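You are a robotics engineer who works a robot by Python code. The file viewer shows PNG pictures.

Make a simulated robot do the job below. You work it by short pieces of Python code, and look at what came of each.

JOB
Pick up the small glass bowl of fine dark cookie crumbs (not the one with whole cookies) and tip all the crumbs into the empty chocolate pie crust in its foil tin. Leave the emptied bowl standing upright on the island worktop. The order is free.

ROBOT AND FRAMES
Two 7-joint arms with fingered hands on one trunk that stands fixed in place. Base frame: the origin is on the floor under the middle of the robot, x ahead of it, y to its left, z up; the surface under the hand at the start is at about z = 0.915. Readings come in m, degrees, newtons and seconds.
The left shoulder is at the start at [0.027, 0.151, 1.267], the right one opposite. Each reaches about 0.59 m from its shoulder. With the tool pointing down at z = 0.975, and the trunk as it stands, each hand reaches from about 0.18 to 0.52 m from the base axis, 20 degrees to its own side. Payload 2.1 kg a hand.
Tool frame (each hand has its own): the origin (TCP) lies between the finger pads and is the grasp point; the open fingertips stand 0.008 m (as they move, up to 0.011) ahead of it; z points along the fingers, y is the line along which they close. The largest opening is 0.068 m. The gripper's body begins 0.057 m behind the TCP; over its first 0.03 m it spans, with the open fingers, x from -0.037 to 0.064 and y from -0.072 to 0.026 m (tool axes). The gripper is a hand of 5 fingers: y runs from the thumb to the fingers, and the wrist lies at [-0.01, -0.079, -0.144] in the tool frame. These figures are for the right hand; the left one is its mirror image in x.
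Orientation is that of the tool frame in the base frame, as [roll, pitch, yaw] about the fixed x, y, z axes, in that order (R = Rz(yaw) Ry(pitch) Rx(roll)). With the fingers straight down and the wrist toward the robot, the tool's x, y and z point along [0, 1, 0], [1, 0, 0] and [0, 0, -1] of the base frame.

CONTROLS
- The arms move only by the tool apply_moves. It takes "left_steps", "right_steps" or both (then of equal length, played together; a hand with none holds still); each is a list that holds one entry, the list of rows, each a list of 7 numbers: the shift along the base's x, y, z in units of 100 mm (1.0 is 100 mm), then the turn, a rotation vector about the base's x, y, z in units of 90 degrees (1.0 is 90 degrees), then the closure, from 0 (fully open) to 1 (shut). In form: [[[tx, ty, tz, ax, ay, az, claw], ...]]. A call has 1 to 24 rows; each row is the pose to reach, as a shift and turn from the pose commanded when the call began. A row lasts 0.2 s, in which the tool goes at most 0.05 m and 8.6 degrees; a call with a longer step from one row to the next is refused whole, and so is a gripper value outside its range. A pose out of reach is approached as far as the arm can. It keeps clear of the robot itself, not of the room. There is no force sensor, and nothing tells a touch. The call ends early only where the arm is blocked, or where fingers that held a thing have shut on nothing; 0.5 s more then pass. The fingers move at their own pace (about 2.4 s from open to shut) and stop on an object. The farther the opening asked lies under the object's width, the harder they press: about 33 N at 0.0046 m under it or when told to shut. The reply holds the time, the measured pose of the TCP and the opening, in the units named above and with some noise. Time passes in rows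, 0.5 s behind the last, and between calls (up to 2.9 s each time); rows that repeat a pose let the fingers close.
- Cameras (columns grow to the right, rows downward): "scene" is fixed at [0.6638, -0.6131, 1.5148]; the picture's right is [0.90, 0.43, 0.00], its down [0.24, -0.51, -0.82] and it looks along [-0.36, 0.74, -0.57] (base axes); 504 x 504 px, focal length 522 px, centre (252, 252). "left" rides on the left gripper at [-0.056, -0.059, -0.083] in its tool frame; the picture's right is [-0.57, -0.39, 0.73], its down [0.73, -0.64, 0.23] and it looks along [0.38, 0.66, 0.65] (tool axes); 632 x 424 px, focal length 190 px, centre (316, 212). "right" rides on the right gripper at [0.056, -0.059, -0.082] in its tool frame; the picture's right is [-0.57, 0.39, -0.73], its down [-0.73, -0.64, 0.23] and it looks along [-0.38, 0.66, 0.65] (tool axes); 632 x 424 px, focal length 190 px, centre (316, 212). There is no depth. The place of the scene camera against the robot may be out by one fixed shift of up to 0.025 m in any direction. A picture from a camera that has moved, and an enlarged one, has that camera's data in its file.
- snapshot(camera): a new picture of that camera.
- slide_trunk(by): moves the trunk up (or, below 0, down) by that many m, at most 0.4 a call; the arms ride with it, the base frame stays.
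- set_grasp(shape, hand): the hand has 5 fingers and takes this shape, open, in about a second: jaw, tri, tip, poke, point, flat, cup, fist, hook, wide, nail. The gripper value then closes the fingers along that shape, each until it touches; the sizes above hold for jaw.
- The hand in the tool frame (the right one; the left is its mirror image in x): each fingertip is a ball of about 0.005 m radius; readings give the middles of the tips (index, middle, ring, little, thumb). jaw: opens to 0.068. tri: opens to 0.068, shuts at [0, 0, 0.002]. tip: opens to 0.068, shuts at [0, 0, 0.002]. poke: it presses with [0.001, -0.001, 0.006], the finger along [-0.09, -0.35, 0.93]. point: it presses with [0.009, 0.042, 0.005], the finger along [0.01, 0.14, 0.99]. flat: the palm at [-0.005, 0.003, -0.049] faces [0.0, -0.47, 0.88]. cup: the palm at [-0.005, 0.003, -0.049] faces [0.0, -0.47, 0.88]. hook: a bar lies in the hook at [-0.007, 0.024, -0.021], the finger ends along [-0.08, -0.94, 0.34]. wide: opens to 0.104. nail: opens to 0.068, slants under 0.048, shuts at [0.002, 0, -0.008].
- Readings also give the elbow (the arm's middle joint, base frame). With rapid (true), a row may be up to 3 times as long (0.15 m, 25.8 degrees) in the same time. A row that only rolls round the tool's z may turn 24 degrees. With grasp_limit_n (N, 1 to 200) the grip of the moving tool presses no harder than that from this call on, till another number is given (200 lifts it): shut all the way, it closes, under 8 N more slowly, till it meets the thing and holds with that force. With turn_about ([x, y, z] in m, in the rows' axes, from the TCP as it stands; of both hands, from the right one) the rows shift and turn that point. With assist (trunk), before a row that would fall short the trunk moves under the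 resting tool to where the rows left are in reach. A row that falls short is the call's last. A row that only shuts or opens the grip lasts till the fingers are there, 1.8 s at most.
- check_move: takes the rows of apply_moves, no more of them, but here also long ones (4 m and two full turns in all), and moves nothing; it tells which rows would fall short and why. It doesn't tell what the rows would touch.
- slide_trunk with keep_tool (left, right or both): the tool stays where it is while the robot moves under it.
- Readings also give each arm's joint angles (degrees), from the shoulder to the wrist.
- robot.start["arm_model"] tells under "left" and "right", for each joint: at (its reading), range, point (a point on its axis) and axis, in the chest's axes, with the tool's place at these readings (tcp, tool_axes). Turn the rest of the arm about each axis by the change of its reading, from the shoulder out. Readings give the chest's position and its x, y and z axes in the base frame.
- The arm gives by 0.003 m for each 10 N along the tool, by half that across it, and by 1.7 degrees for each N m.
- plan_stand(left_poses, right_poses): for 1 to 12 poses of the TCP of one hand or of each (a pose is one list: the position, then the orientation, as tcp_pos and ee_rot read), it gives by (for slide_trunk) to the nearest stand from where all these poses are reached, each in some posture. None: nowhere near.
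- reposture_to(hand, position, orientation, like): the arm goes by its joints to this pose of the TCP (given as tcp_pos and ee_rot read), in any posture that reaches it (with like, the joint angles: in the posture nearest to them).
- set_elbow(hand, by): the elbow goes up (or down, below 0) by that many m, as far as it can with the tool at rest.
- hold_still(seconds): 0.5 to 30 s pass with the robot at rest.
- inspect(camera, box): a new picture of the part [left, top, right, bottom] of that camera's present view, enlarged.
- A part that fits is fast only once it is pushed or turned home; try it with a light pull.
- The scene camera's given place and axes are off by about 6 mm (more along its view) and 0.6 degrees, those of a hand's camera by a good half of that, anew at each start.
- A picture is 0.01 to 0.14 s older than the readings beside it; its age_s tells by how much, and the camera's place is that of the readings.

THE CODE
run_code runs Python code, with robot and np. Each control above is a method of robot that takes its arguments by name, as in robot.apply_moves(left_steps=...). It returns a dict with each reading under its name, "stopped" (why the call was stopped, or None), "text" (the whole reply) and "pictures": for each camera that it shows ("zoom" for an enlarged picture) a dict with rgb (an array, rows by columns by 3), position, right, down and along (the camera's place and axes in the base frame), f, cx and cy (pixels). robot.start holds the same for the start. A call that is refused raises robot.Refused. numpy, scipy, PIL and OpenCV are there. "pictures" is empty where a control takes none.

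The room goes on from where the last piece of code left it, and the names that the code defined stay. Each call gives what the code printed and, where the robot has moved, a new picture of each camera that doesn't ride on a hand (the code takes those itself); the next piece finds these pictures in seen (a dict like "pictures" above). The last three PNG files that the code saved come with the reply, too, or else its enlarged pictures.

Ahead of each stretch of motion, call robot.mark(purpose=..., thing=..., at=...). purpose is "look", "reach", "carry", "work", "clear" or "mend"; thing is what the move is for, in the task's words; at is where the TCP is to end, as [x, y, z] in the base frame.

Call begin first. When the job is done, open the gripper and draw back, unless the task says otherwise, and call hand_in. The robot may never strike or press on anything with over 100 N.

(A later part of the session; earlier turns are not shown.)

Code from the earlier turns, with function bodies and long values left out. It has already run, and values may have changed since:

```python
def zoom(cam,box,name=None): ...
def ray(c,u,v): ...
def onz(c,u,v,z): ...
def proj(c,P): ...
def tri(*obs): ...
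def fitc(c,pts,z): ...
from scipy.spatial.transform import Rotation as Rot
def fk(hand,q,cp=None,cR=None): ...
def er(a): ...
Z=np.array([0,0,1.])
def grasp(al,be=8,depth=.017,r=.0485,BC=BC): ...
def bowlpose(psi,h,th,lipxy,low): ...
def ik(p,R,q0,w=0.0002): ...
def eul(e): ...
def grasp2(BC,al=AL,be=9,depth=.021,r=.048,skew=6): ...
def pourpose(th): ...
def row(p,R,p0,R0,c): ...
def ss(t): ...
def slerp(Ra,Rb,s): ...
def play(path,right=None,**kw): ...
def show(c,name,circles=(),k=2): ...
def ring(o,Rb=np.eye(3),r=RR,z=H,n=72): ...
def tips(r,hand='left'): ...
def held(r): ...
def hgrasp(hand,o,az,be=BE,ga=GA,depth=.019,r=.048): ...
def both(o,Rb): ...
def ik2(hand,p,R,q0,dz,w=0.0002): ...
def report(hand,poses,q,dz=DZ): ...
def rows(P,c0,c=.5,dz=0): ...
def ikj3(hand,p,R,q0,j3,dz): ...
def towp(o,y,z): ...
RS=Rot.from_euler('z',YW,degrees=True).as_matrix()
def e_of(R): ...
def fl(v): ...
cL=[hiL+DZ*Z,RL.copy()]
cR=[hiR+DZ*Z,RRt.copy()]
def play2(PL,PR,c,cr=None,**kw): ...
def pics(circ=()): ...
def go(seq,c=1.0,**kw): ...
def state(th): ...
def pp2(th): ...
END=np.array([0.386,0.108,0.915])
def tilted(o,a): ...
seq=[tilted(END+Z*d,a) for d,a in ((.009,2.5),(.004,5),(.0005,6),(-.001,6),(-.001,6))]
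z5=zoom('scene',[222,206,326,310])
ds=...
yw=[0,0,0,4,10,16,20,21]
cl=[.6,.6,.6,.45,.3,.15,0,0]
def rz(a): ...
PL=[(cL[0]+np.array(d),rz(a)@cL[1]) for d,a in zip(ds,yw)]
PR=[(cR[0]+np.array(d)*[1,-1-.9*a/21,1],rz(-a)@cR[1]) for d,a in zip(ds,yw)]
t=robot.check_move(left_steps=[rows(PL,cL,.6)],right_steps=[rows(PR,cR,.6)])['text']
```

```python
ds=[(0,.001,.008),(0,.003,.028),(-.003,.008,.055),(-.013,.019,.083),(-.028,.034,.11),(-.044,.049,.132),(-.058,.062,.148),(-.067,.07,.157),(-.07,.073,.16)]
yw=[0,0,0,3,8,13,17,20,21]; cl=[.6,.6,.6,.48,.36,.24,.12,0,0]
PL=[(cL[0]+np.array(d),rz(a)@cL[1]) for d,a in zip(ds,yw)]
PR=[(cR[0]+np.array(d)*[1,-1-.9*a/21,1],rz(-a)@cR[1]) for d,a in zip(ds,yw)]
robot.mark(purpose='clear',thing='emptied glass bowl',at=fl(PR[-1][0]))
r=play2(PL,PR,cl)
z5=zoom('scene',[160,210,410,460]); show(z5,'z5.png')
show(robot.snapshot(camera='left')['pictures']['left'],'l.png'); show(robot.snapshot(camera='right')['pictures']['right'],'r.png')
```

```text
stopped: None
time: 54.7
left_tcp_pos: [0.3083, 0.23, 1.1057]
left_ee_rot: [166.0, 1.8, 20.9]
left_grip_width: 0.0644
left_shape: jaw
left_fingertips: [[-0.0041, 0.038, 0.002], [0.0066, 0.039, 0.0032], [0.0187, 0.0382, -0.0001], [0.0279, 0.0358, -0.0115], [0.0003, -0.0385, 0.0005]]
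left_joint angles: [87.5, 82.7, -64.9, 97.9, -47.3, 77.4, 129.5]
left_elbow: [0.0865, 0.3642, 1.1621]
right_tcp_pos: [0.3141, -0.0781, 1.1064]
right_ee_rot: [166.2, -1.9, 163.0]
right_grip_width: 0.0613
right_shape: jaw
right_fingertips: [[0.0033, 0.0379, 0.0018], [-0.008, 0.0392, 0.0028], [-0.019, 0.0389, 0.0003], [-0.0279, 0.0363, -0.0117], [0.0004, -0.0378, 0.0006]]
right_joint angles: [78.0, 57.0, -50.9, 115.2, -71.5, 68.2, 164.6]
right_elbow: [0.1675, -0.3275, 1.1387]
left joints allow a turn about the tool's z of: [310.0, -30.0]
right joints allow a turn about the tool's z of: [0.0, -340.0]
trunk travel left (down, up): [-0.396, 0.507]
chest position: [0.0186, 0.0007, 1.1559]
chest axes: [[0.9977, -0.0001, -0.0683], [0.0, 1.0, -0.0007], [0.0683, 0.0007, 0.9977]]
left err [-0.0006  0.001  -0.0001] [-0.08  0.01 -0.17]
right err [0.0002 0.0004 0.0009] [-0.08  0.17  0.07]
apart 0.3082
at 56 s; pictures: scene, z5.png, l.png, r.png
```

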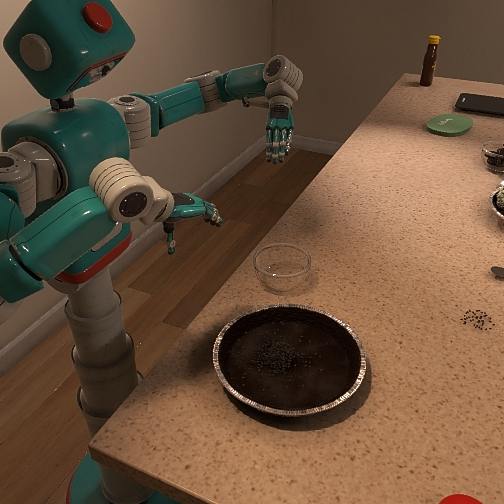

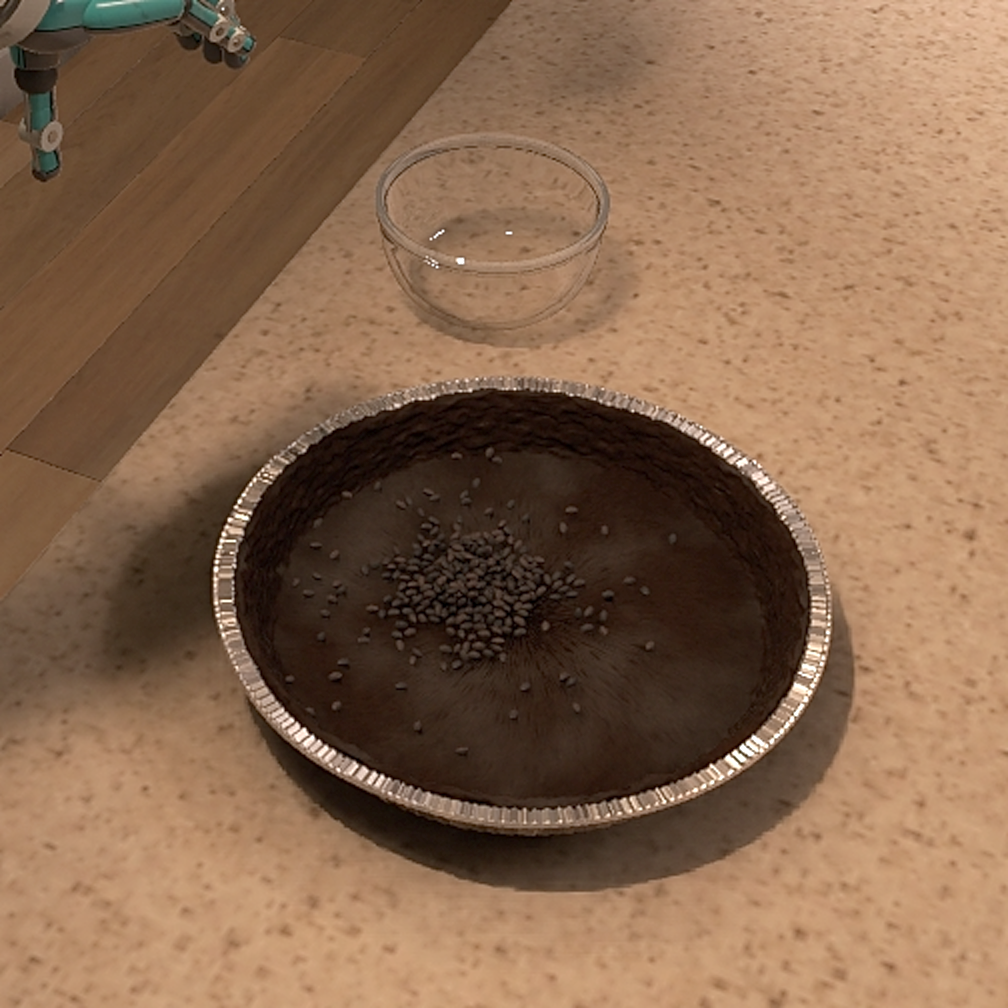

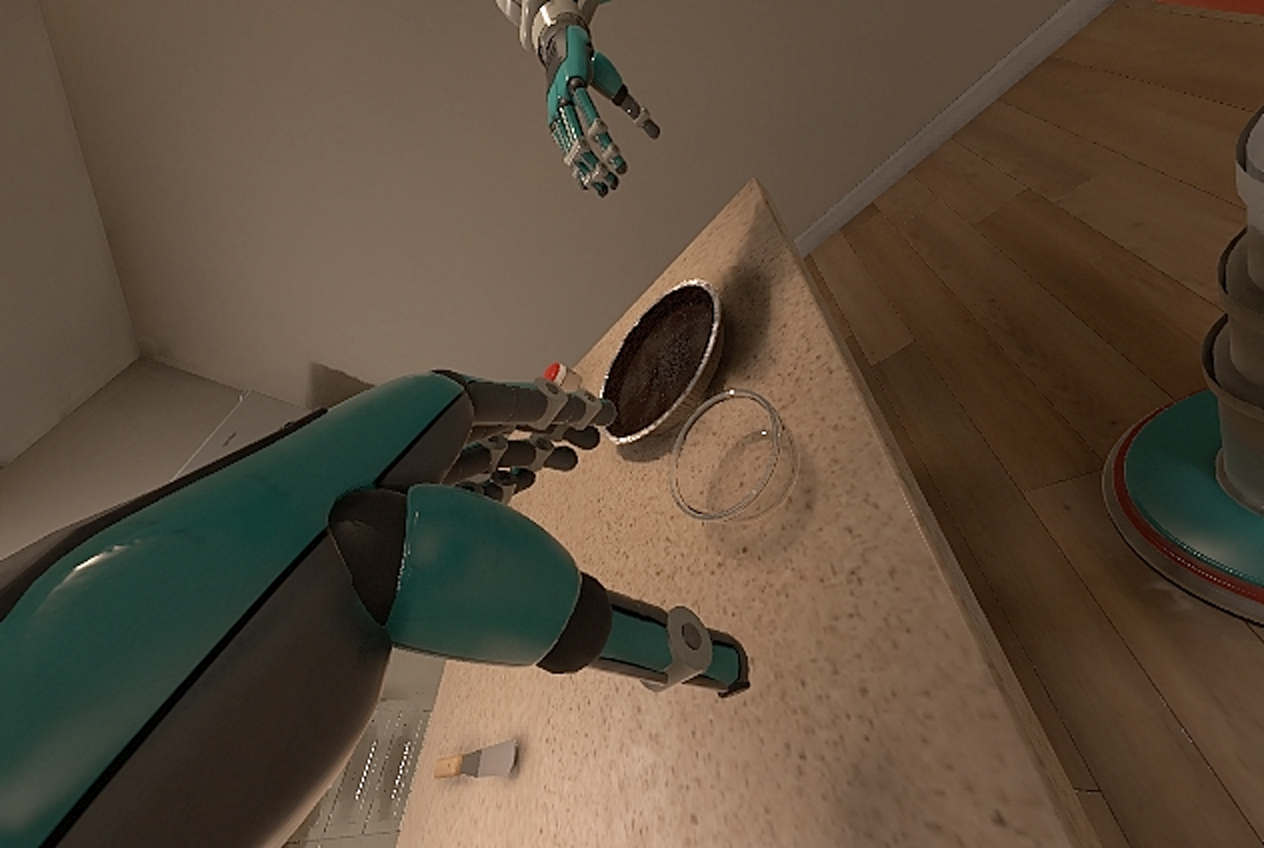

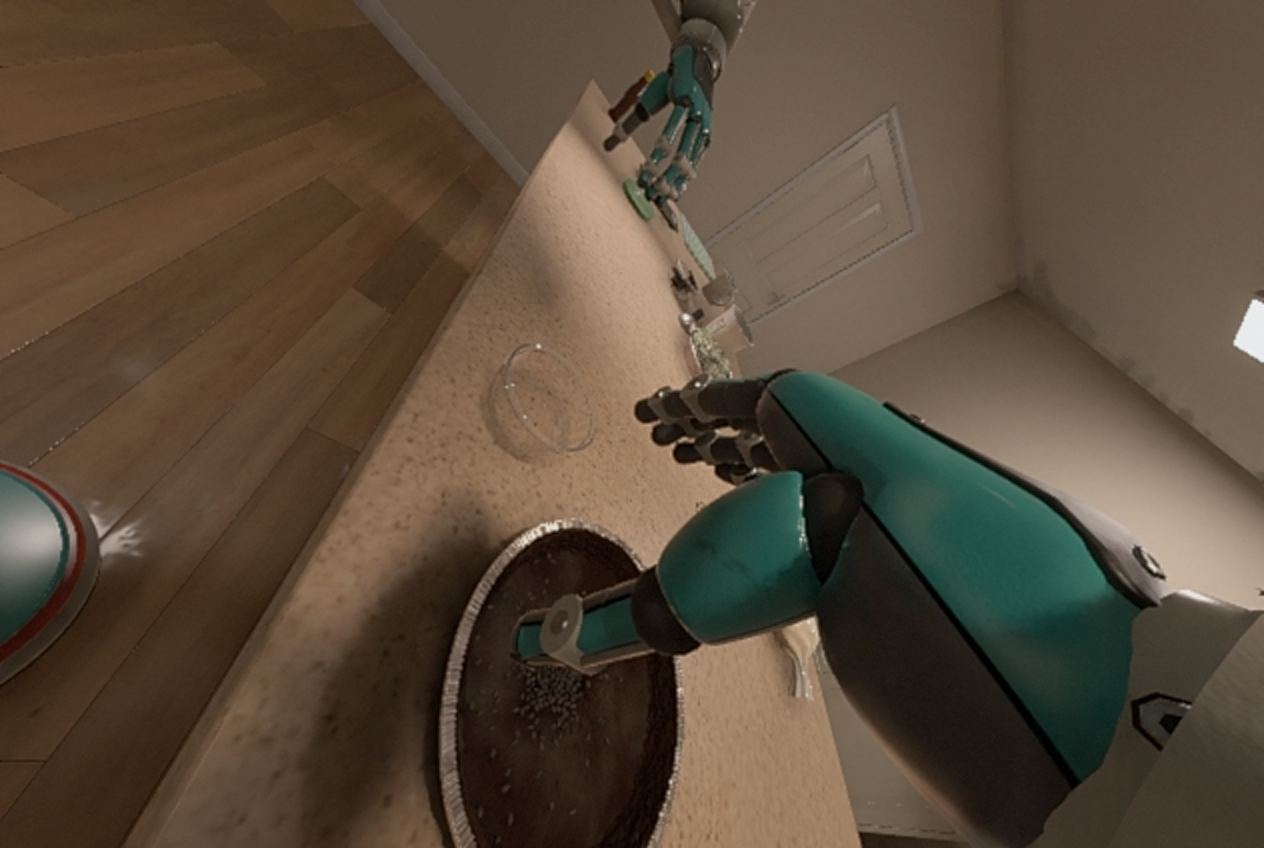

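Request:
hand_in()

```text
Handed in.
```

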